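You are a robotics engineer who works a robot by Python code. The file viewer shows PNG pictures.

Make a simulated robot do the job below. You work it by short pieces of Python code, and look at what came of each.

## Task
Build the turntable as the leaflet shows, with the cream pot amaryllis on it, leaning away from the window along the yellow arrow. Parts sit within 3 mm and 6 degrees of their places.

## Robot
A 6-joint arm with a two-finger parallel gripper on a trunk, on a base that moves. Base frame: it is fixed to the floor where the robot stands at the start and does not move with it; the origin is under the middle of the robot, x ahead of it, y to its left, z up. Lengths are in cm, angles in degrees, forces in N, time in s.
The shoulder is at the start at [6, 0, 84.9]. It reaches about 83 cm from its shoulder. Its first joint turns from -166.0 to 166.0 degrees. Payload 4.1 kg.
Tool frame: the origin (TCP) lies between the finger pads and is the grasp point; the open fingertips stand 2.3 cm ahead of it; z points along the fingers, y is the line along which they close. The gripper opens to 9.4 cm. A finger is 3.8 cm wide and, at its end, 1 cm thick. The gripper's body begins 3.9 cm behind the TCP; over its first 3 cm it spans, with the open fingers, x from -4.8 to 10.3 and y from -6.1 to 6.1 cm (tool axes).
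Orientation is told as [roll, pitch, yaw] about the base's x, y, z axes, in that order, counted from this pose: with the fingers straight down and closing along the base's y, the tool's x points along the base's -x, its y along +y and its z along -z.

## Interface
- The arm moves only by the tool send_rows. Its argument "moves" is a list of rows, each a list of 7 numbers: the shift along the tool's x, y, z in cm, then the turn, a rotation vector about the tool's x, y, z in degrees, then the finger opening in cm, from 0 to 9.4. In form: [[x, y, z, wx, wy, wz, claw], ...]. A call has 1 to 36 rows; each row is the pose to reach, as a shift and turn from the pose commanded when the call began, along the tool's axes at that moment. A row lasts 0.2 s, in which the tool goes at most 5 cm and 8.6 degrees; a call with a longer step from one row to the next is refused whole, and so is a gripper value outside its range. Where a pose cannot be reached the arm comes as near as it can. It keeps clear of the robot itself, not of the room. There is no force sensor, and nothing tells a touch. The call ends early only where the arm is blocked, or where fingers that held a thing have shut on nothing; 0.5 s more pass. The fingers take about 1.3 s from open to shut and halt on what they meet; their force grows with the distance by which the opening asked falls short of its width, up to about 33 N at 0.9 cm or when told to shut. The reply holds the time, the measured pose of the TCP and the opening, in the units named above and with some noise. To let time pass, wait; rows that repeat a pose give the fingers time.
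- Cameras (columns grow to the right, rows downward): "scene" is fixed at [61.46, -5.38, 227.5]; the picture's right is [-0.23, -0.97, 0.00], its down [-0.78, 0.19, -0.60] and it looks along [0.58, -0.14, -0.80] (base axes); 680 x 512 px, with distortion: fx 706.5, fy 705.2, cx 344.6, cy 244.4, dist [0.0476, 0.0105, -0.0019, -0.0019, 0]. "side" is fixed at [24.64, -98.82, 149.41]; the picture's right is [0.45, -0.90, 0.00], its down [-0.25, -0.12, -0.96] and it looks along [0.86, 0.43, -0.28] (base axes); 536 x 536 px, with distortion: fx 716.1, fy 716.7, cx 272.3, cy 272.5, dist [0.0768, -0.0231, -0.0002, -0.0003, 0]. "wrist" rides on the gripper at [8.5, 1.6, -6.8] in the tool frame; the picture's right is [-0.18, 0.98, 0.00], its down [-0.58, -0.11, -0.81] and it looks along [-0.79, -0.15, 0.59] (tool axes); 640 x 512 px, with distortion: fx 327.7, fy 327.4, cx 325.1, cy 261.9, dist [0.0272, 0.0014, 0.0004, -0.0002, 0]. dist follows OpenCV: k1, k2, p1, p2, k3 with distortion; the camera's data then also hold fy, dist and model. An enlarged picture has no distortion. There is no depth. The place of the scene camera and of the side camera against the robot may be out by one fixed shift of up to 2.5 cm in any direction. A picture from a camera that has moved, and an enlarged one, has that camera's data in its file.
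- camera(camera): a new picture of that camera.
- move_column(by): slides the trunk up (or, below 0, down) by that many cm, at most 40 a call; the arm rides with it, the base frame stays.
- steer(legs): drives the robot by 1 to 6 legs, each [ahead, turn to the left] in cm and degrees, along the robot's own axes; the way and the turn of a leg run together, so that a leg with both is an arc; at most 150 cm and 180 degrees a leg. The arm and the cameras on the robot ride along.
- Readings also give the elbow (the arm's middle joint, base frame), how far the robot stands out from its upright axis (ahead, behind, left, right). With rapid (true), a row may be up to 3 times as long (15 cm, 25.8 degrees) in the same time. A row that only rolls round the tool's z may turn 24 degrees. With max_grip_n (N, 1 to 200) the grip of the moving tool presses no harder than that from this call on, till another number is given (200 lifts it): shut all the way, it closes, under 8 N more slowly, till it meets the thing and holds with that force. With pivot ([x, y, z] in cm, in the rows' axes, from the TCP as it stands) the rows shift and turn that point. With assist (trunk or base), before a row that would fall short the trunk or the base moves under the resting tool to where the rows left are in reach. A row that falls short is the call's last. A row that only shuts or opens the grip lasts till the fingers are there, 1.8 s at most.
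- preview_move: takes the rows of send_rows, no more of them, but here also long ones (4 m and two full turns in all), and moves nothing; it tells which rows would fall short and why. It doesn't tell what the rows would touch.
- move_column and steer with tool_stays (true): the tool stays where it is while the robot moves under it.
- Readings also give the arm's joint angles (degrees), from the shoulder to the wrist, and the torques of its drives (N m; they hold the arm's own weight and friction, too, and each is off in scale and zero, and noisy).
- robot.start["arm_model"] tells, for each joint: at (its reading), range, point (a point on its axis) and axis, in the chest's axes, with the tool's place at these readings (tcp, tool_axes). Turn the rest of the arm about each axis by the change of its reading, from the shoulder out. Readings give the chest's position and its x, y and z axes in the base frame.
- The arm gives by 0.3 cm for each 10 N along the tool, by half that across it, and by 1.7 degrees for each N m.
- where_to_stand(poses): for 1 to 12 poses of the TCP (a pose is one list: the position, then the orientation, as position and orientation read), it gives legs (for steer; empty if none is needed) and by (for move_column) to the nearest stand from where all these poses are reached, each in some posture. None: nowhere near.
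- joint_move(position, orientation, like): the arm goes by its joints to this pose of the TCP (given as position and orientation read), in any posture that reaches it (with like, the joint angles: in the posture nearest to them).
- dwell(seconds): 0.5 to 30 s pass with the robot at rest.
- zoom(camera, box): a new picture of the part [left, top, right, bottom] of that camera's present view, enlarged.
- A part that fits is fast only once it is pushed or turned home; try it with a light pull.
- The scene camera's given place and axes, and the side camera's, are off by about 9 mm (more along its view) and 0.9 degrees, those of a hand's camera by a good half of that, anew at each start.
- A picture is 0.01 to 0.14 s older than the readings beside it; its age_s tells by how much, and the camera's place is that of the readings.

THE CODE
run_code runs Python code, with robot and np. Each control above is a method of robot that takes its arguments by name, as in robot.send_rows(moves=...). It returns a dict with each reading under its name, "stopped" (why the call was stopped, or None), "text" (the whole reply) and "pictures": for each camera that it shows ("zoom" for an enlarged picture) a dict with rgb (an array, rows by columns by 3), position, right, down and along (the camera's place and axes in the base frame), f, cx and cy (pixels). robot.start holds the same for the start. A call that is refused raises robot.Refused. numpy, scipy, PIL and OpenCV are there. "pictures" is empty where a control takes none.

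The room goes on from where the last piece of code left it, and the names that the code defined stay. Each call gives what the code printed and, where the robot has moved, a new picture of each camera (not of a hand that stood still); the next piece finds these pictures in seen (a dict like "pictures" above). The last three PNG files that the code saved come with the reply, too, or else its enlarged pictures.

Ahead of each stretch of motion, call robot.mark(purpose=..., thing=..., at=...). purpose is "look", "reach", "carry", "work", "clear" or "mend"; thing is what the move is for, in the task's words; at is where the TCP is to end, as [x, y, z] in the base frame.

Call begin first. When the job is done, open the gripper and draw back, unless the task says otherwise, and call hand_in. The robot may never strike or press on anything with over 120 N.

Request:
begin()

```text
The code runs in /workdir/runs/start0.
time: 0.0
position: [34.09, 25.44, 99.97]
orientation: [0.1, 0.1, 0.0]
opening: 9.41
joint angles: [-42.3, 0.7, 0.0, 92.7, 0.0, 86.6, 42.3]
joint torques: [-0.13, -9.31, 0.21, -7.12, 0.04, -0.03, -0.07]
elbow: [8.96, 2.61, 116.09]
trunk travel left (down, up): [-27.9, 31.1]
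robot x, y, heading: [0.04, 0.11, 0.3]
stands out: [39.2, 26.3, 31.6, 26.8]
chest position: [-0.04, 0.06, 84.89]
chest axes: [[1.0, 0.0, 0.0], [0.0, 1.0, -0.0001], [0.0, 0.0001, 1.0]]
at 0 s; pictures: scene, wrist, side
```

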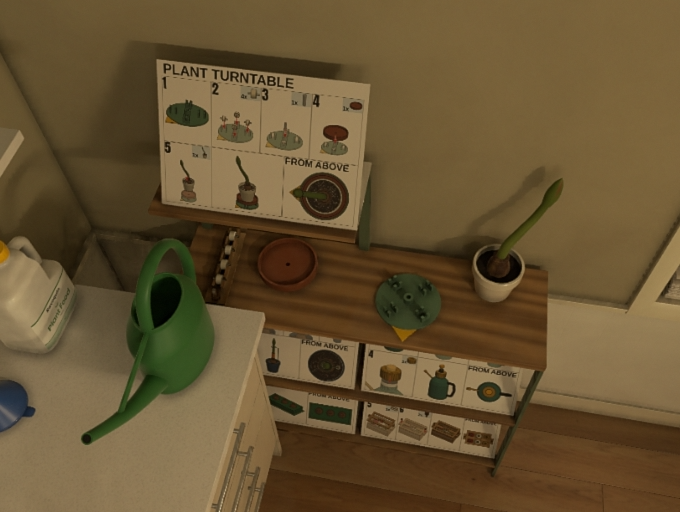

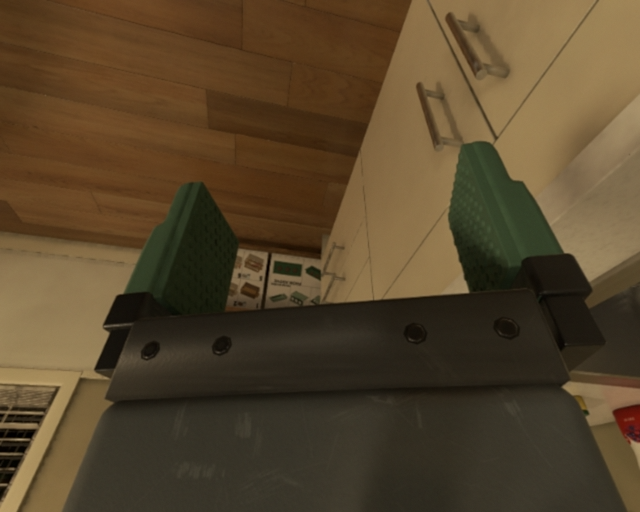

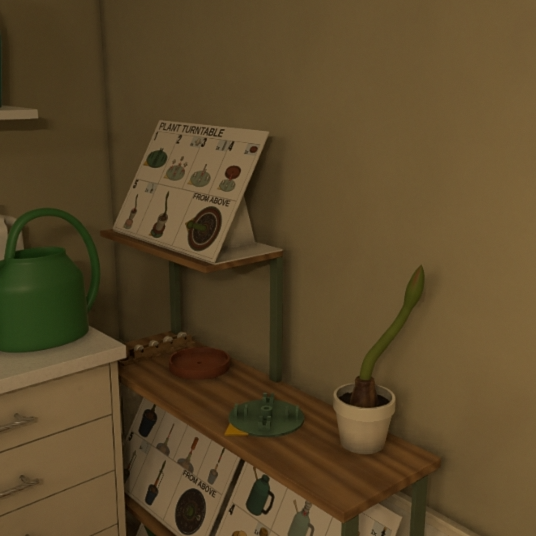

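```python
from PIL import Image
import cv2, json
print(robot.start.keys())
print(robot.start['arm_model'])
print(robot.start['text'])
def save(p,name): Image.fromarray(p['rgb']).save(name)
def Z(cam,box,name=None):
    r=robot.zoom(camera=cam,box=box)
    p=r['pictures']['zoom']
    if name: save(p,name)
    return p
z1=Z('scene',[150,55,270,160],'a.png')
z2=Z('scene',[255,65,375,170],'b.png')
z3=Z('scene',[150,130,370,240],'c.png')
print({k:(v if k!='rgb' else v.shape) for k,v in z1.items()})
```

```text
dict_keys(['stopped', 'text', 'time', 'position', 'orientation', 'opening', 'joint angles', 'joint torques', 'elbow', 'trunk travel left (down, up)', 'robot x, y, heading', 'stands out', 'chest position', 'chest axes', 'pictures', 'arm_model'])
{'at': [-42.33, 0.67, 0.0, 92.74, 0.0, 86.59, 42.33], 'range': [[-164.0, 164.0], [-84.0, 118.0], [0.0, 0.0], [2.0, 147.0], [-164.0, 164.0], [-115.0, 115.0], [-172.0, 172.0]], 'point': [[6.0, -0.01, -16.08], [6.0, -0.01, 0.01], [6.08, 0.06, 9.37], [8.95, 2.67, 31.18], [17.06, 10.06, 34.16], [33.97, 25.46, 32.8], [33.97, 25.46, 25.8]], 'axis': [[0.0, 0.0001, -1.0], [-0.6734, 0.7392, 0.0001], [0.0, 0.0, 0.0], [-0.6734, 0.7392, 0.0001], [0.7379, 0.6723, -0.0594], [-0.6734, 0.7392, 0.0001], [0.0, 0.0001, -1.0]], 'slides': [False, False, False, False, False, False, False], 'tcp': [33.97, 25.46, 15.1], 'tool_axes': [[-1.0, -0.0001, 0.0], [-0.0001, 1.0, 0.0001], [0.0, 0.0001, -1.0]]}
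time: 0.0
position: [34.09, 25.44, 99.97]
orientation: [0.1, 0.1, 0.0]
opening: 9.41
joint angles: [-42.3, 0.7, 0.0, 92.7, 0.0, 86.6, 42.3]
joint torques: [-0.13, -9.31, 0.21, -7.12, 0.04, -0.03, -0.07]
elbow: [8.96, 2.61, 116.09]
trunk travel left (down, up): [-27.9, 31.1]
robot x, y, heading: [0.04, 0.11, 0.3]
stands out: [39.2, 26.3, 31.6, 26.8]
chest position: [-0.04, 0.06, 84.89]
chest axes: [[1.0, 0.0, 0.0], [0.0, 1.0, -0.0001], [0.0, 0.0001, 1.0]]
{'position': array([ 61.46,  -5.38, 227.5 ]), 'right': array([-0.2344, -0.9722,  0.    ]), 'down': array([-0.7772,  0.1874, -0.6007]), 'along': array([ 0.584 , -0.1408, -0.7995]), 'f': 3465.3, 'cx': 995.9, 'cy': 925.0, 'age_s': 0.11, 'rgb': (513, 680, 3)}
at 0 s; pictures: a.png, b.png, c.png
```

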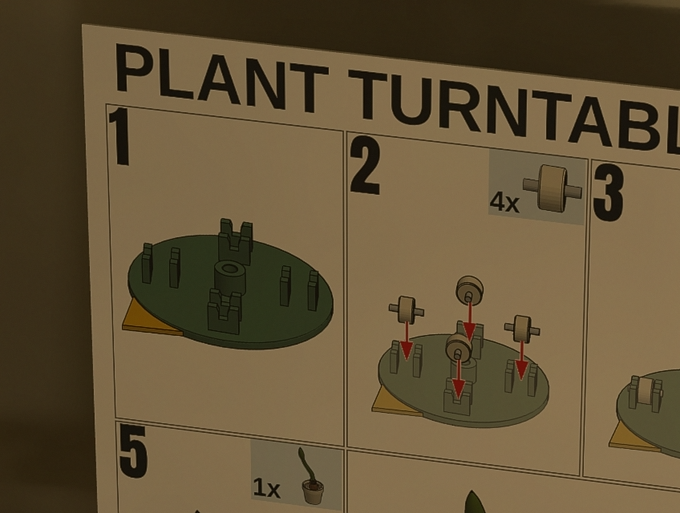

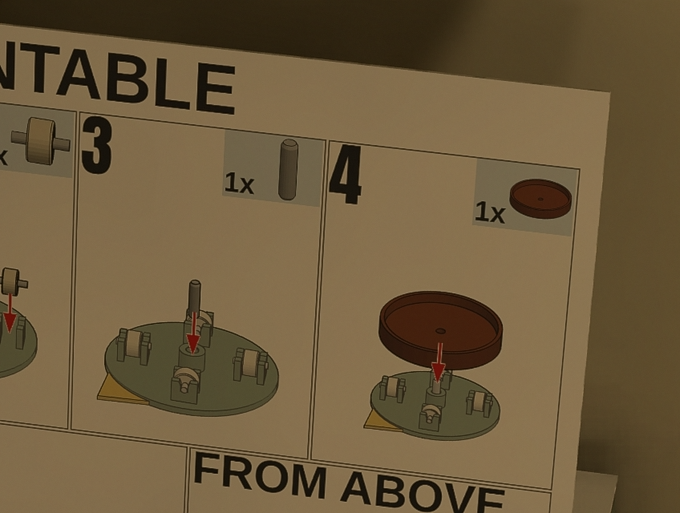

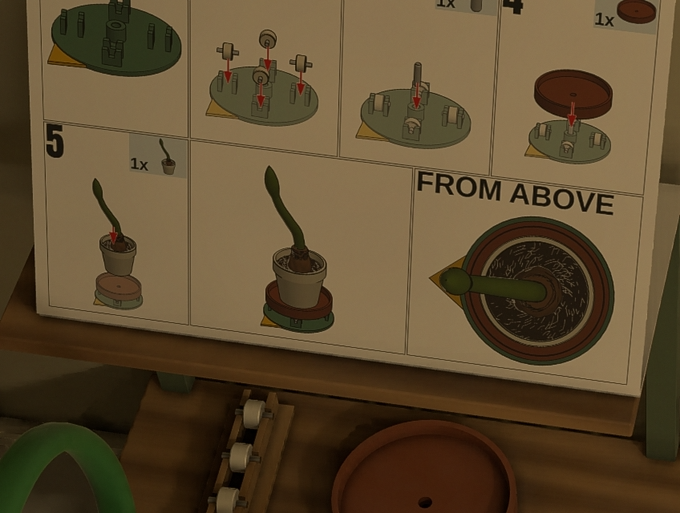

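```python
z1=Z('scene',[175,220,285,310],'a.png')
z2=Z('scene',[355,260,465,350],'b.png')
z3=Z('side',[110,310,200,400],'c.png')
```

```text
at 0 s; pictures: a.png, b.png, c.png
```

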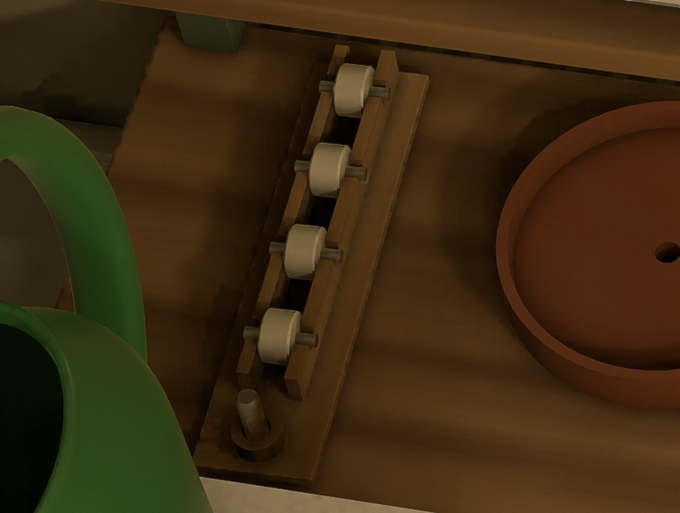

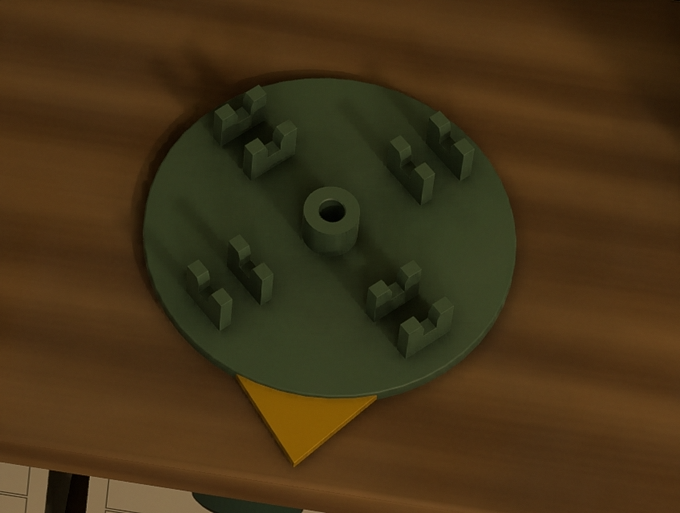

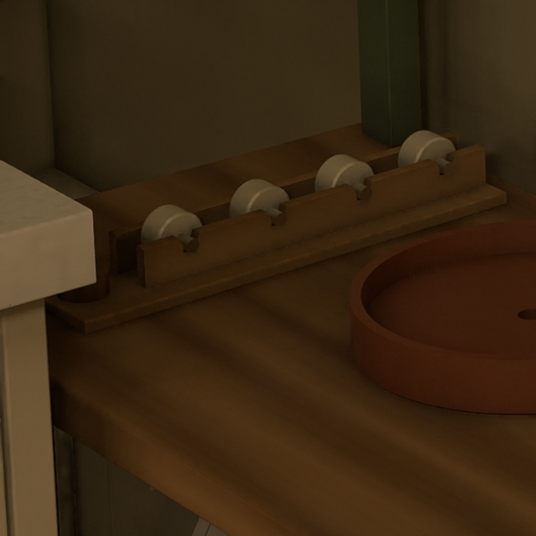

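```python
z4=Z('side',[220,370,310,460],'a.png')
z5=Z('side',[155,320,245,410],'b.png')
z6=Z('side',[275,255,485,465],'c.png')
```

```text
at 0 s; pictures: a.png, b.png, c.png
```

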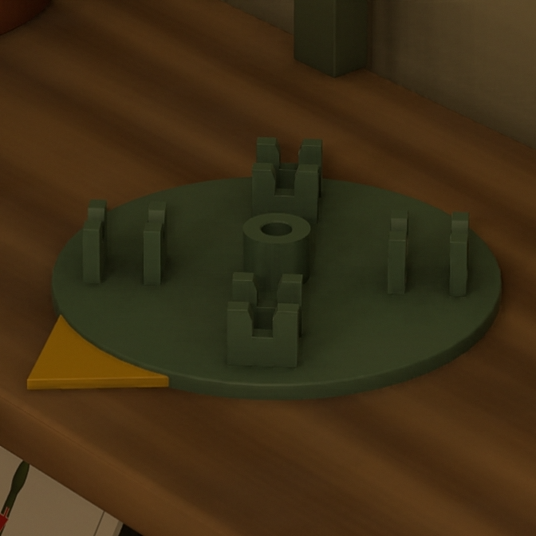

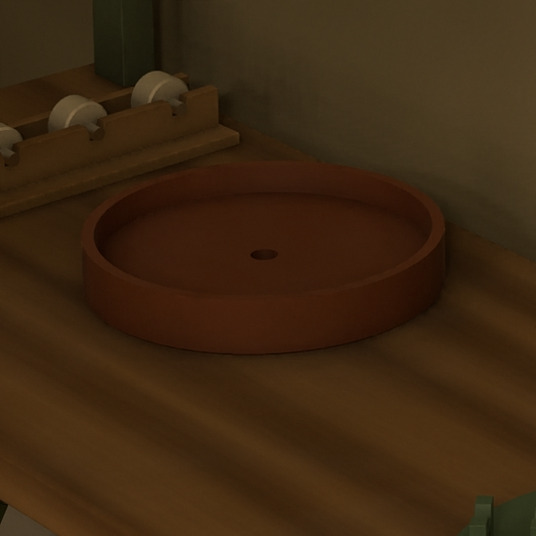

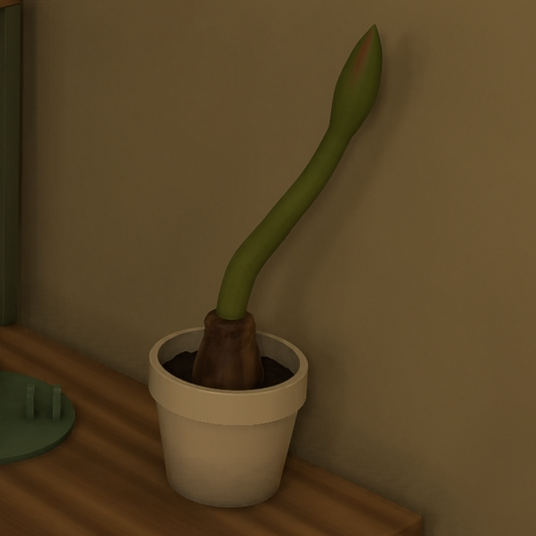

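```python
from scipy.spatial.transform import Rotation as Rot
from scipy.optimize import least_squares
np.set_printoptions(precision=2,suppress=True,linewidth=150)
def ray(p,uv):
    u,v=uv
    if 'dist' in p and p['dist'] is not None:
        K=np.array([[p['f'],0,p['cx']],[0,p.get('fy',p['f']),p['cy']],[0,0,1]])
        x,y=cv2.undistortPoints(np.array([[[u,v]]],float),K,np.array(p['dist'],float))[0,0]
    else:
        x=(u-p['cx'])/p['f'];y=(v-p['cy'])/p.get('fy',p['f'])
    d=np.array(p['right'])*x+np.array(p['down'])*y+np.array(p['along'])
    return np.array(p['position'],float),d/np.linalg.norm(d)
def proj(p,X):
    X=np.atleast_2d(X)-np.array(p['position'])
    c=np.stack([X@p['right'],X@p['down'],X@p['along']],1)
    K=np.array([[p['f'],0,p['cx']],[0,p.get('fy',p['f']),p['cy']],[0,0,1]])
    d=np.array(p.get('dist',[0]*5),float)
    return cv2.projectPoints(c,np.zeros(3),np.zeros(3),K,d)[0][:,0]
def tri(*obs):
    A=np.zeros((3,3));b=np.zeros(3);R=[]
    for p,uv in obs:
        o,d=ray(p,uv);M=np.eye(3)-np.outer(d,d);A+=M;b+=M@o;R.append((o,M))
    X=np.linalg.solve(A,b)
    return X,np.array([np.linalg.norm(M@(X-o)) for o,M in R])
def onz(p,uv,z):
    o,d=ray(p,uv);return o+d*(z-o[2])/d[2]
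S0=robot.start['pictures']['scene'];D0=robot.start['pictures']['side'];W0=robot.start['pictures']['wrist']
print({k:(v if k!='rgb' else v.shape) for k,v in W0.items()})
zs_rack,zs_base,zd_rack,zd_base,zd_sau,zd_pot=z1,z2,z3,z4,z5,z6
print('hub',tri((z2,(332,211)),(z4,(277,229))))
print('arrow tip',tri((z2,(294,463)),(z4,(28,381))))
print('saucer hole',tri((z1,(668,252)),(z5,(264,255))))
for a,b in [((315,340),(192,243)),((339,256),(280,215)),((363,174),(364,188)),((386,94),(447,165))]:
    print('axle end',tri((z1,a),(z3,b)))
print('rack corner',tri((z1,(314,479)),(z3,(84,323))),tri((z1,(430,75)),(z3,(507,192))))
print('shelf FR',tri((S0,(546,361)),(D0,(342,511))),'BR',tri((S0,(548,269)),(D0,(443,458))))
print('upper shelf FR',tri((S0,(356,237)),(D0,(208,267))),'FL',tri((S0,(149,208)),(D0,(100,231))),'BR',tri((S0,(372,163)),(D0,(284,250))))
print('counter corner',tri((S0,(264,313)),(D0,(126,346))))
print('plant tip',tri((S0,(561,179)),(D0,(422,265))))
zs_pot=Z('scene',[450,170,600,310],'a.png')
zs_l=Z('scene',[70,170,290,450],'b.png')
zd_l=Z('side',[0,190,300,490],'c.png')
```

```text
{'position': array([ 25.64,  27.18, 106.74]), 'right': array([ 0.18,  0.98, -0.  ]), 'down': array([ 0.58, -0.11,  0.81]), 'along': array([ 0.79, -0.15, -0.59]), 'f': 327.7, 'cx': 325.1, 'cy': 261.9, 'fy': 327.4, 'dist': array([ 0.03,  0.  ,  0.  , -0.  ,  0.  ]), 'model': 'radial', 'age_s': 0.036, 'rgb': (512, 640, 3)}
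hub (array([145.18, -40.02,  83.16]), array([2.82, 2.82]))
arrow tip (array([135.2 , -35.74,  81.04]), array([2.64, 2.64]))
saucer hole (array([161.99, -13.66,  81.82]), array([3.18, 3.18]))
axle end (array([160.48,   1.93,  82.54]), array([3.14, 3.14]))
axle end (array([164.53,   0.34,  82.65]), array([3.17, 3.17]))
axle end (array([168.52,  -1.26,  82.81]), array([3.25, 3.25]))
axle end (array([172.67,  -2.83,  82.76]), array([3.33, 3.33]))
rack corner (array([154.48,   2.96,  81.03]), array([3.11, 3.11])) (array([174.33,  -4.88,  81.34]), array([3.42, 3.42]))
shelf FR (array([122.17, -65.6 ,  81.46]), array([3.08, 3.08])) BR (array([146.08, -76.17,  81.28]), array([3.09, 3.09]))
upper shelf FR (array([145.03, -26.67, 111.45]), array([2.6, 2.6])) FL (array([162.01,  13.96, 111.42]), array([3.14, 3.14])) BR (array([163.8 , -34.82, 111.85]), array([2.81, 2.81]))
counter corner (array([144.18,  -5.71,  90.8 ]), array([2.66, 2.66]))
plant tip (array([145.64, -69.96, 117.31]), array([2.61, 2.61]))
at 0 s; pictures: a.png, b.png, c.png
```

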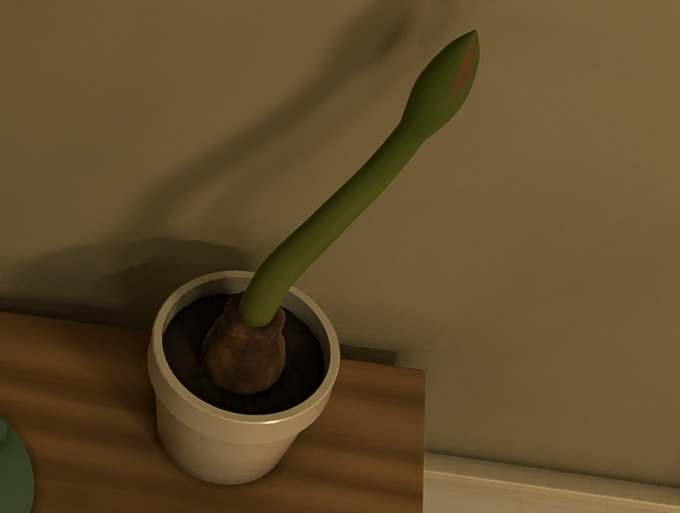

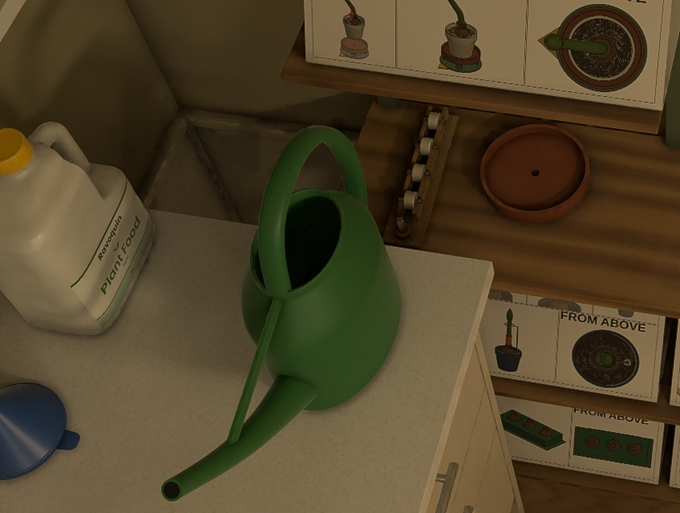

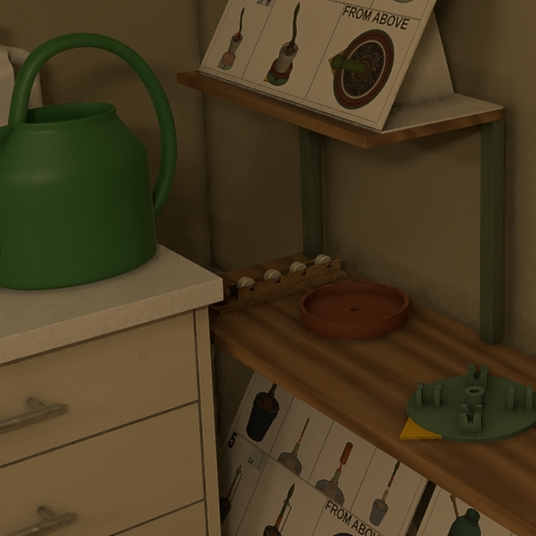

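```python
def bright(p,name,g=0.6):
    a=(p['rgb'].astype(float)/255); a=(a/np.percentile(a,99.8)).clip(0,1)**g
    Image.fromarray((a*255).astype(np.uint8)).save(name)
w_l=Z('wrist',[80,160,300,340]);bright(w_l,'a.png')
w_r=Z('wrist',[400,125,620,305]);bright(w_r,'b.png')
w_c=Z('wrist',[225,215,355,320]);bright(w_c,'c.png')
print(repr(W0['position']),W0['right'].tolist(),W0['down'].tolist(),W0['along'].tolist(),robot.start['position'],robot.start['orientation'])
print([m for m in dir(robot) if not m.startswith('_')])
```

```text
array([ 25.64,  27.18, 106.74]) [0.1843, 0.9828, -0.0012] [0.5817, -0.1081, 0.8062] [0.7922, -0.1494, -0.5917] [34.09, 25.44, 99.97] [0.1, 0.1, 0.0]
['Refused', 'start']
at 0 s; pictures: a.png, b.png, c.png
```

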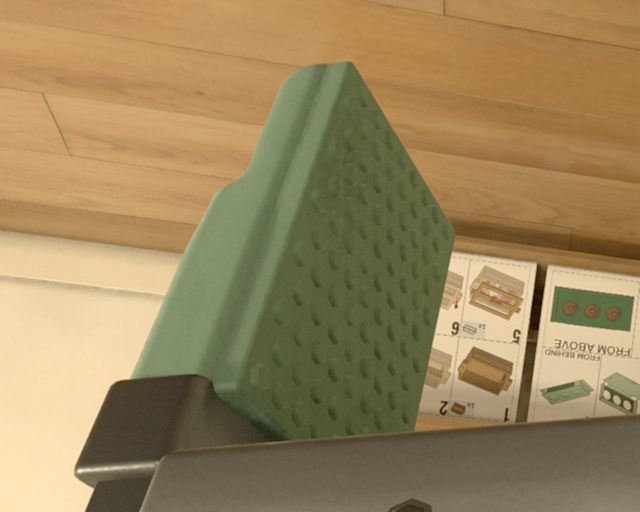

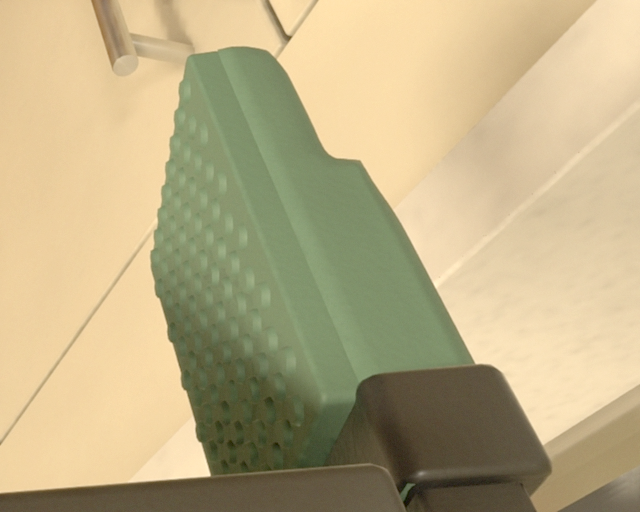

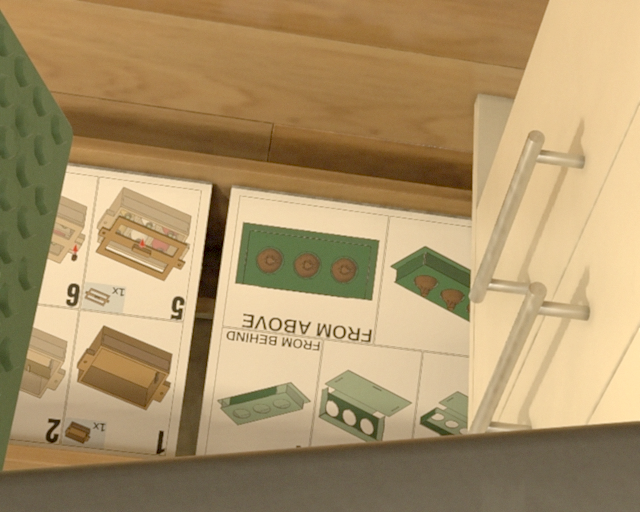

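```python
def ZA(cam,box,n=4):
    ps=[Z(cam,box) for i in range(n)]
    p=dict(ps[0]);p['rgb']=np.mean([q['rgb'].astype(float) for q in ps],0)
    for k in ['position','right','down','along']: p[k]=np.mean([q[k] for q in ps],0)
    return p
def crop(p,box,s):
    l,t,r,b=box
    q=dict(p);q['rgb']=cv2.resize(p['rgb'][t:b,l:r].astype(np.float32),None,fx=s,fy=s,interpolation=cv2.INTER_CUBIC).clip(0,255)
    q['f']=p['f']*s
    if 'fy' in p:q['fy']=p['fy']*s
    q['cx']=(p['cx']-l+.5)*s-.5;q['cy']=(p['cy']-t+.5)*s-.5
    return q
def show(p,name,g=0.7,pts=None,lines=None,tick=100):
    a=(p['rgb'].astype(float)/255); a=(a/np.percentile(a,99.8)).clip(0,1)**g
    a=np.ascontiguousarray((a*255).astype(np.uint8))
    H,W=a.shape[:2]
    for x in range(0,W,tick):
        cv2.line(a,(x,0),(x,8),(255,255,255),1);cv2.putText(a,str(x),(x+2,18),0,0.35,(255,255,255),1)
    for y in range(tick,H,tick):
        cv2.line(a,(0,y),(8,y),(255,255,255),1);cv2.putText(a,str(y),(10,y+4),0,0.35,(255,255,255),1)
    if lines is not None:
        for L in lines:
            L=np.array(L,float)
            if (((L-p['position'])@p['along'])<0.5).any(): continue
            uv=proj(p,L)
            if np.abs(uv).max()>1e5: continue
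            cv2.polylines(a,[np.round(uv*16).astype(np.int32)],False,(0,255,255),1,cv2.LINE_AA,4)
    if pts is not None:
        for uv in proj(p,np.array(pts,float)):
            if np.abs(uv).max()<1e5: cv2.circle(a,tuple(int(t) for t in np.round(uv*16)),32,(255,0,255),-1,cv2.LINE_AA,4)
    Image.fromarray(a).save(name)
sb=crop(ZA('scene',[355,260,465,350]),[130,60,530,480],2.5);show(sb,'a.png')
db=crop(ZA('side',[220,370,310,460]),[10,110,520,420],2.2);show(db,'b.png')
sr=crop(ZA('scene',[175,220,285,310]),[160,20,460,500],2.4);show(sr,'c.png')
```

```text
at 0 s; pictures: a.png, b.png, c.png
```

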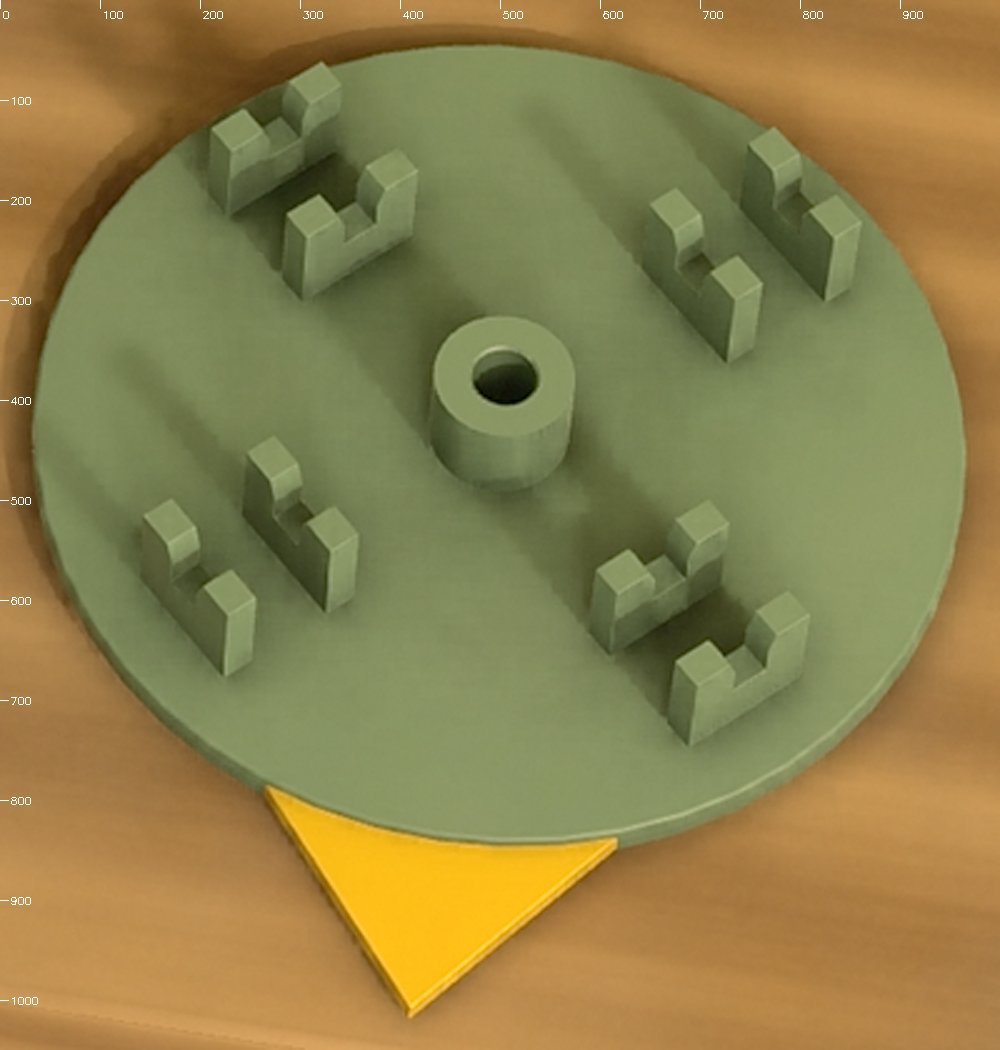

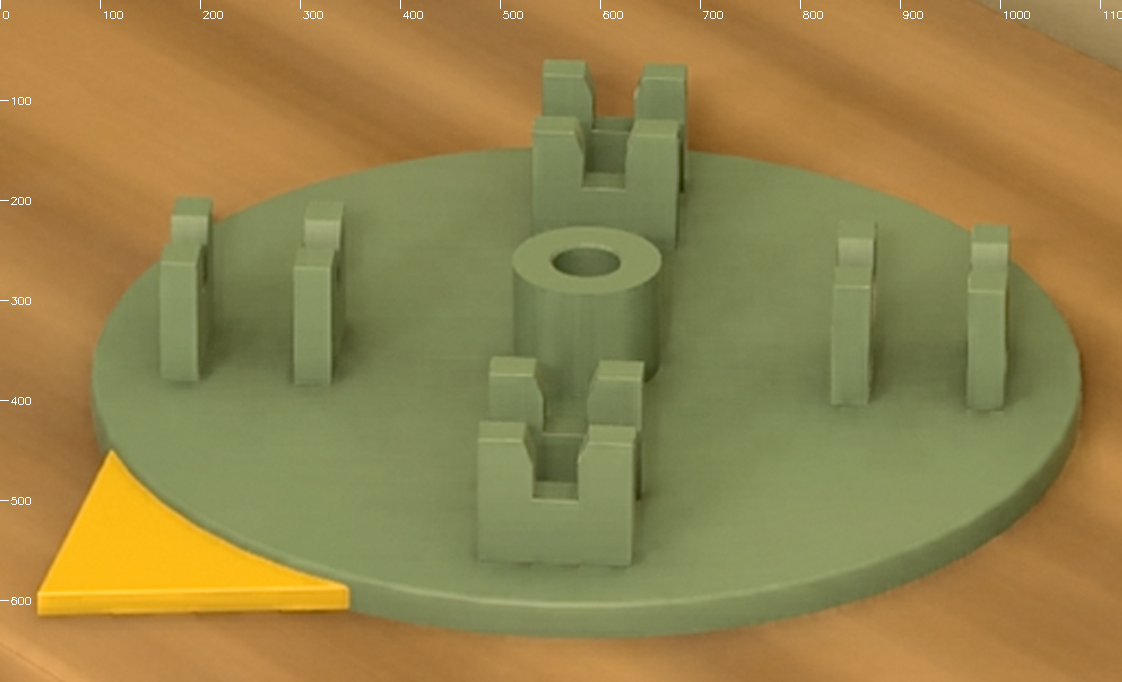

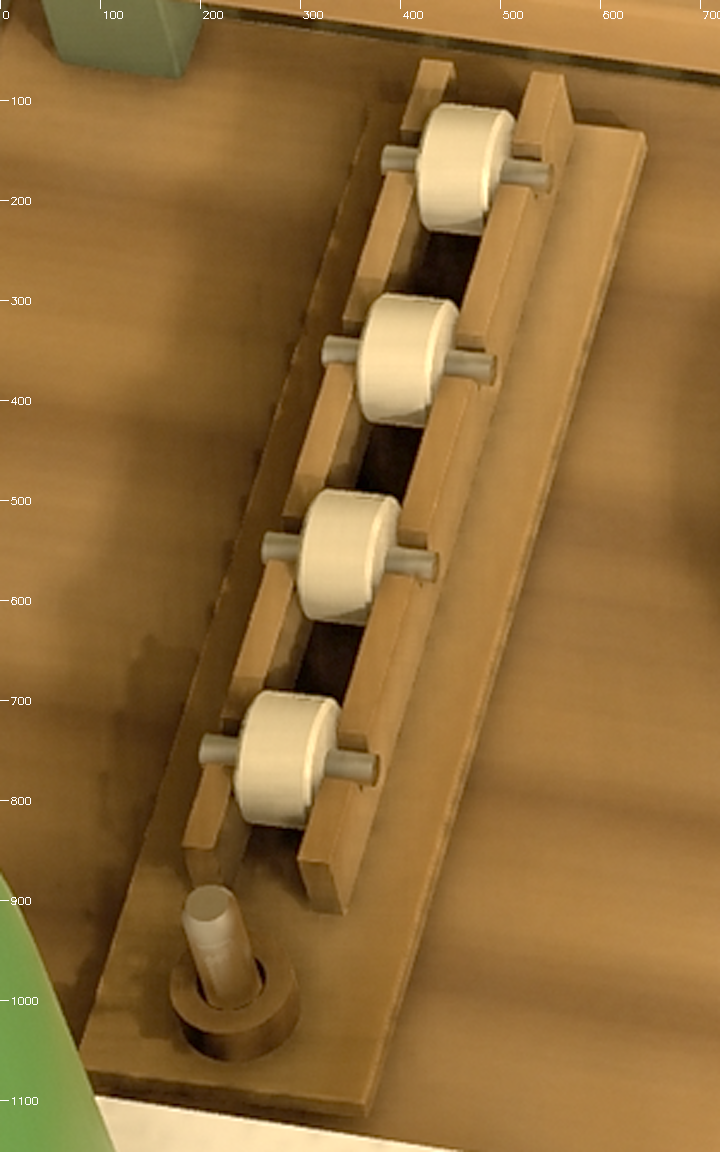

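```python
dr=crop(ZA('side',[110,310,200,400]),[30,100,530,350],2.4);show(dr,'a.png')
l1=crop(ZA('scene',[230,75,343,160]),[40,40,500,500],2.4);show(l1,'b.png')
l2=crop(ZA('scene',[265,145,378,230]),[100,40,560,500],2.0);show(l2,'c.png')
```

```text
at 0 s; pictures: a.png, b.png, c.png
```

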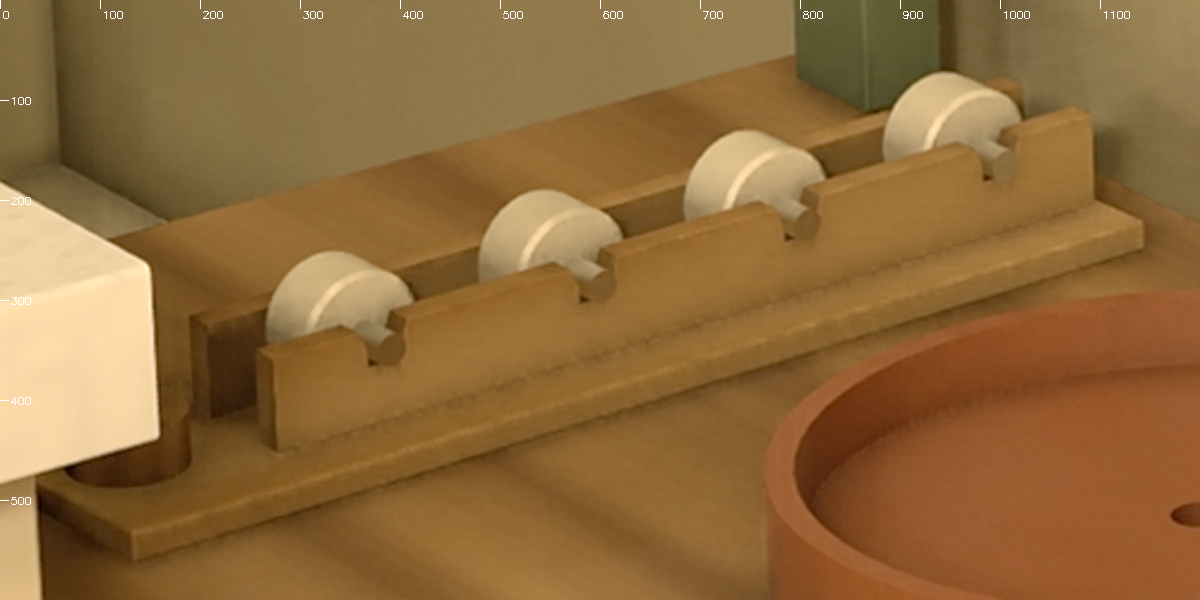

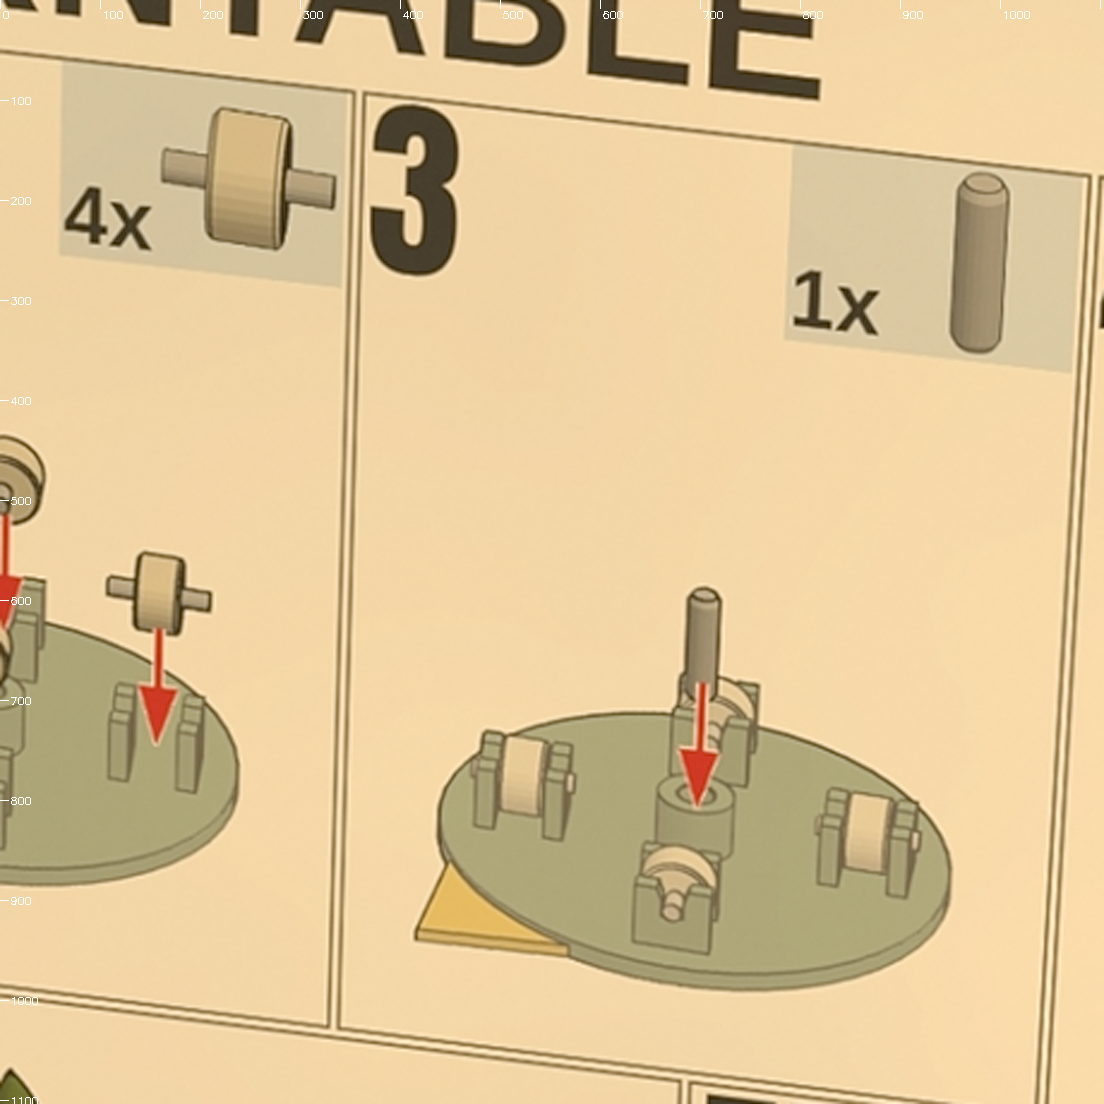

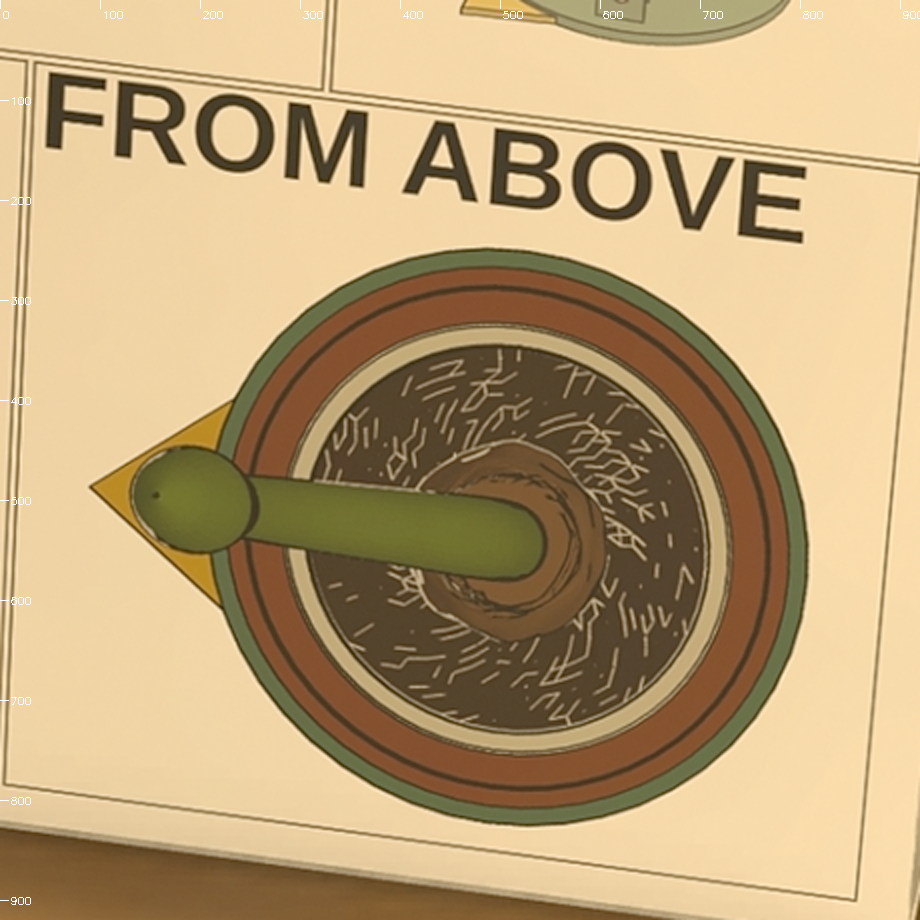

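```python
# base picks: (fork k, radius idx, tangential sign, top?) -> uv
bp_s={(0,4,-1,0):(690,745),(0,4,-1,1):(697,681),(0,4,1,1):(809,615),(0,3,1,1):(787,592),(0,3,-1,1):(675,659),(0,2,-1,0):(612,654),(0,2,-1,1):(616,590),(0,1,-1,1):(595,568),(0,2,1,1):(729,524),(0,1,1,1):(707,501),
(1,4,-1,1):(861,220),(1,3,-1,1):(831,237),(1,3,-1,0):(825,301),(1,4,1,1):(774,127),(1,3,1,1):(748,144),(1,2,-1,1):(762,281),(1,1,-1,1):(734,297),(1,1,-1,0):(728,362),(1,2,1,1):(676,189),(1,1,1,1):(650,205),
(2,1,1,0):(303,299),(2,1,1,1):(306,236),(2,2,1,1):(285,212),(2,1,-1,1):(417,172),(2,2,-1,1):(397,150),(2,3,1,0):(229,217),(2,3,1,1):(232,149),(2,4,1,1):(211,127),(2,3,-1,1):(341,85),(2,4,-1,1):(321,62),
(3,1,1,1):(358,531),(3,2,1,1):(330,547),(3,2,1,0):(327,611),(3,1,-1,1):(275,437),(3,2,-1,1):(247,454),(3,3,1,1):(255,596),(3,4,1,1):(226,612),(3,4,1,0):(225,675),(3,3,-1,1):(172,500),(3,4,-1,1):(143,517)}
bp_d={(0,4,-1,0):(478,560),(0,4,1,0):(631,565),(0,4,-1,1):(479,436),(0,4,1,1):(635,441),(0,1,-1,1):(490,357),(0,1,1,1):(644,362),
(1,1,-1,0):(831,403),(1,2,-1,0):(868,404),(1,1,-1,1):(834,286),(1,2,-1,1):(871,287),(1,1,1,1):(839,221),(1,2,1,1):(876,222),(1,3,-1,0):(966,408),(1,4,-1,0):(1003,409),(1,3,-1,1):(969,290),(1,4,-1,1):(1006,291),(1,3,1,1):(972,225),(1,4,1,1):(1009,226),
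(2,1,1,1):(533,130),(2,1,-1,1):(678,135),(2,4,1,1):(543,60),(2,4,-1,1):(687,65),
(3,1,1,0):(331,385),(3,2,1,0):(294,384),(3,1,1,1):(331,266),(3,2,1,1):(294,265),(3,1,-1,1):(344,202),(3,2,-1,1):(307,201),(3,3,1,0):(198,380),(3,4,1,0):(161,379),(3,3,1,1):(198,261),(3,4,1,1):(161,260),(3,3,-1,1):(213,198),(3,4,-1,1):(175,197)}
def Rz(a): return Rot.from_euler('z',a,degrees=True).as_matrix()
def corr(p,dp,dr):
    q=dict(p);R=Rot.from_rotvec(np.radians(dr)).as_matrix()
    q['position']=np.array(p['position'])+dp
    for k in ['right','down','along']: q[k]=R@p[k]
    return q
def basept(B,key):
    k,ri,s,t=key
    c,yaw,rm,gi,go,w,h=B[:3],B[3],B[4],B[5],B[6],B[7],B[8]
    r=[None,rm-go,rm-gi,rm+gi,rm+go][ri]
    return c+Rz(yaw+90*k)@np.array([r,s*w,t*h])
sl=ZA('scene',[135,45,395,255],2);show(crop(sl,[0,0,680,510],1.6),'a.png');sl=crop(sl,[0,0,680,510],1.6)
dl=crop(ZA('side',[90,105,300,315],2),[0,0,536,536],2);show(dl,'b.png')
dR=crop(ZA('side',[300,380,456,536],2),[0,0,536,536],1.5);sR=crop(ZA('scene',[440,250,600,380],2),[200,0,680,510],1.5)
show(dR,'t1.png');show(sR,'t2.png')
def cat(names,out):
    ims=[Image.open(n) for n in names];W=sum(i.width for i in ims);H=max(i.height for i in ims)
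    o=Image.new('RGB',(W,H));x=0
    for i in ims:o.paste(i,(x,0));x+=i.width
    import os
    for n in names: os.remove(n)
    o.save(out)
cat(['t1.png','t2.png'],'c.png')
```

```text
at 0 s; pictures: a.png, b.png, c.png
```

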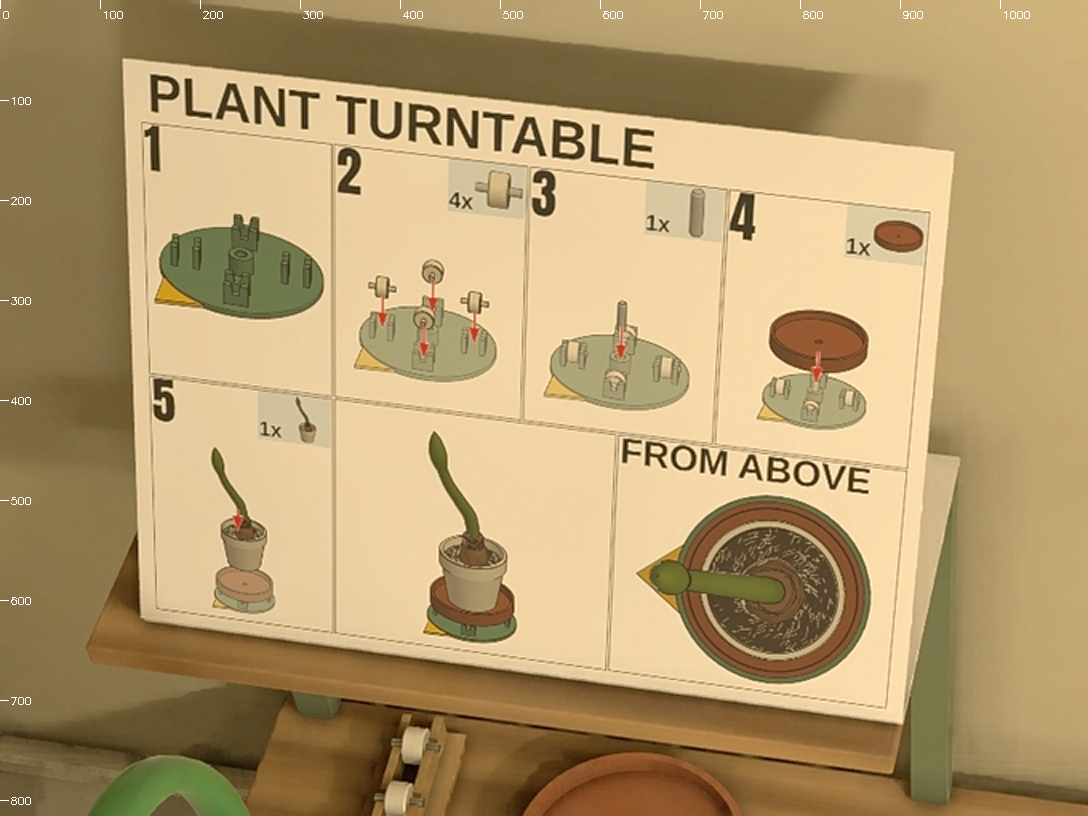

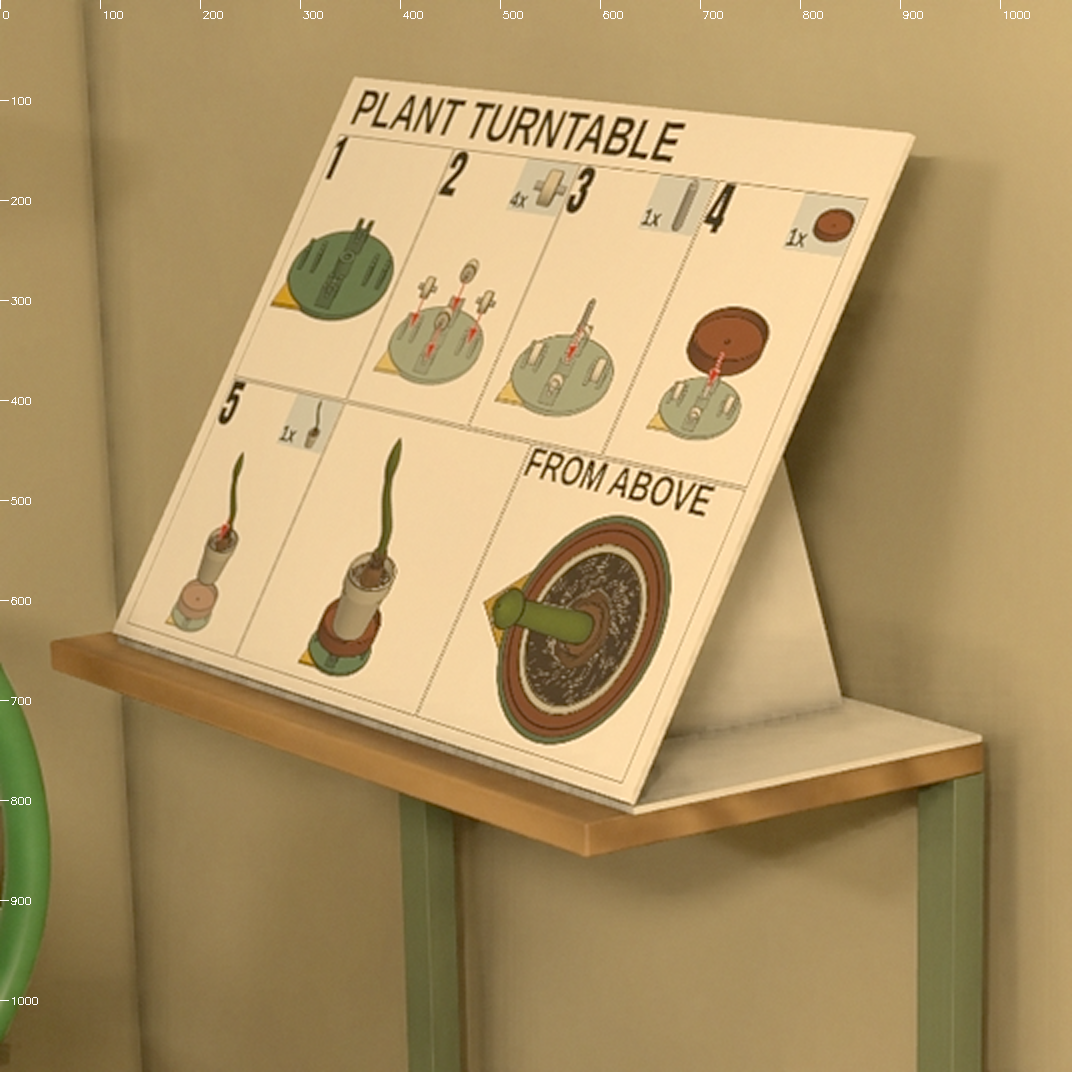

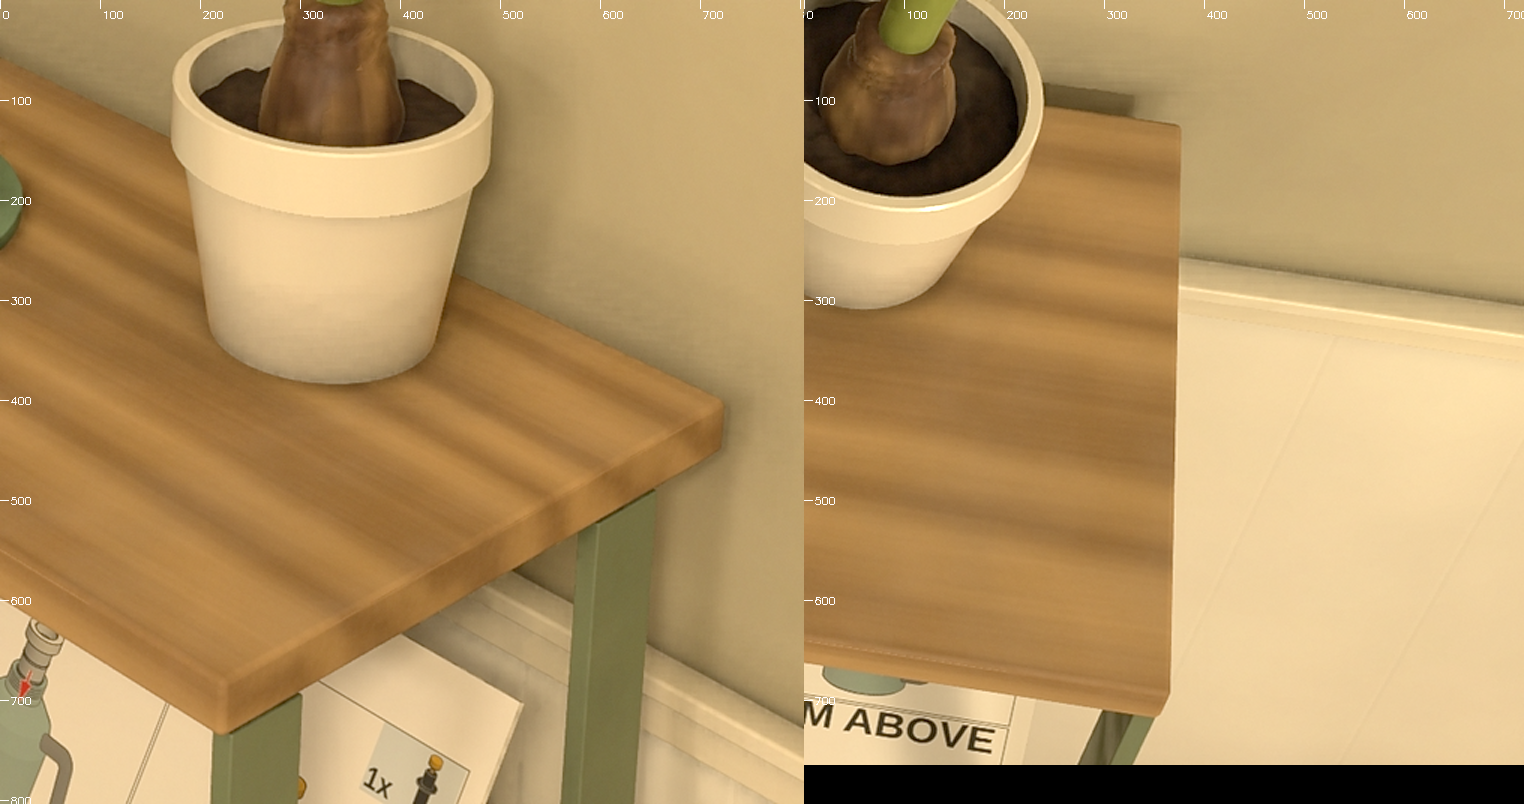

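```python
pairs={'lTL':((sl,(142,122)),(dl,(339,134))),'lTR':((sl,(930,212)),(dl,(867,199))),'lBL':((sl,(156,607)),(dl,(127,623))),'lBR':((sl,(886,708)),(dl,(622,781))),'lM':((sl,(334,398)),(dl,(347,400))),
'uFL':((sl,(87,647)),(dl,(51,643))),'uFLb':((sl,(89,664)),(dl,(52,671))),'uFRb':((sl,(892,774)),(dl,(587,857))),'uBR':((sl,(960,457)),(dl,(981,737))),
'sFR':((sR,(366,692)),(dR,(226,683))),'sBR':((sR,(378,125)),(dR,(724,400))),
'tip':((zs_pot,(476,30)),(zd_pot,(375,24))),'cc':((zs_l,(492,261)),(zd_l,(223,279))),
'hub':((sb,(505,376)),(db,(586,260))),'arrow':((sb,(411,1009)),(db,(38,593))),
'ax1':((sr,(376,770)),(dr,(389,347))),'ax2':((sr,(435,566)),(dr,(600,284))),'ax3':((sr,(493,369)),(dr,(804,224))),'ax4':((sr,(549,177)),(dr,(1002,165))),
'rkF':((sr,(369,1105)),(dr,(133,533))),'rkB':((sr,(645,131)),(dr,(1143,221))),'rlF':((sr,(332,863)),(dr,(275,352))),'rlB':((sr,(563,74)),(dr,(1090,114))),
'sau':((zs_rack,(668,252)),(zd_sau,(264,255)))}
names=list(pairs)
def unpack(x):
    cs=x[0:3];return (cs+x[3:6],x[6:9]),(cs+x[9:12],x[12:15]),x[15:24],x[24:].reshape(-1,3)
def res(x):
    cS,cD,B,P=unpack(x);r=[x[0:3]/1.2,x[3:6]/0.8,x[6:9]/0.7,x[9:12]/0.8,x[12:15]/0.7]
    for p,c,bp in((sb,cS,bp_s),(db,cD,bp_d)):
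        q=corr(p,*c);r.append(((proj(q,np.array([basept(B,k) for k in bp]))-np.array(list(bp.values())))/1.5).ravel())
    for n,X in zip(names,P):
        for (p,uv),c in zip(pairs[n],(cS,cD)): r.append((proj(corr(p,*c),X)[0]-uv)/1.5)
    G=dict(zip(names,P))
    for a,b in[('lTL','lTR'),('lBL','lBR'),('uFLb','uFRb'),('sFR','sBR'),('ax1','ax4'),('rkF','rkB'),('rlF','rlB')]: r.append([(G[a][2]-G[b][2])/0.02])
    return np.concatenate(r)
x0=np.r_[np.zeros(15),[145,-40,81,205,5.5,.9,1.5,1.2,2.2],np.ravel([tri(*pairs[n])[0] for n in names])]
s=least_squares(res,x0);cS,cD,B,P=unpack(s.x);G=dict(zip(names,P))
print(s.cost,len(s.fun),cS,cD,B,sep='\n')
d=G['uFLb']-G['uFRb'];th=np.degrees(np.arctan2(d[1],d[0]))-90;print('room yaw',th)
RM=Rz(th)
for n in names: print(n,G[n],RM.T@G[n])
```

```text
69.69853582108794
266
(array([ 0.64, -0.22, -0.05]), array([1.2 , 0.56, 1.38]))
(array([-0.64,  0.22,  0.05]), array([-0.13, -0.76, -0.48]))
[148.12 -37.29  79.31 202.37   5.41   0.79   1.37   1.18   2.07]
room yaw -22.702589836734518
lTL [176.67   8.15 134.76] [159.83  75.7  134.76]
lTR [161.06 -28.99 134.75] [159.77  35.42 134.75]
lBL [164.7   13.25 111.94] [146.83  75.79 111.94]
lBR [149.07 -23.93 111.95] [146.76  35.46 111.95]
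lM [166.76   1.36 123.38] [153.31  65.61 123.38]
uFL [163.88  17.32 110.65] [144.5   79.23 110.65]
uFLb [163.92  17.48 109.26] [144.48  79.39 109.26]
uFRb [146.71 -23.67 109.26] [144.48  34.78 109.26]
uBR [166.3  -32.05 111.03] [165.78  34.62 111.03]
sFR [124.26 -63.64  78.57] [139.19 -10.75  78.57]
sBR [149.2  -74.    78.58] [166.2  -10.68  78.58]
tip [148.31 -68.18 116.29] [163.13  -5.66 116.29]
cc [146.41  -2.63  89.57] [136.08  54.08  89.57]
hub [148.1  -37.29  81.1 ] [151.01  22.75  81.1 ]
arrow [137.76 -32.99  79.05] [139.81  22.73  79.05]
ax1 [163.15   5.46  80.83] [148.41  68.    80.83]
ax2 [167.39   3.88  80.83] [152.93  68.18  80.83]
ax3 [171.62   2.29  80.82] [157.43  68.35  80.82]
ax4 [175.85   0.71  80.82] [161.95  68.52  80.82]
rkF [157.01   6.5   79.38] [142.34  66.59  79.38]
rkB [177.68  -1.18  79.39] [164.37  67.48  79.39]
rlF [161.07   6.41  81.26] [146.12  68.08  81.26]
rlB [177.92   0.1   81.26] [164.1   68.76  81.26]
sau [164.97 -10.34  79.93] [156.18  54.13  79.93]
at 0 s; pictures: none, as the robot has not moved
```

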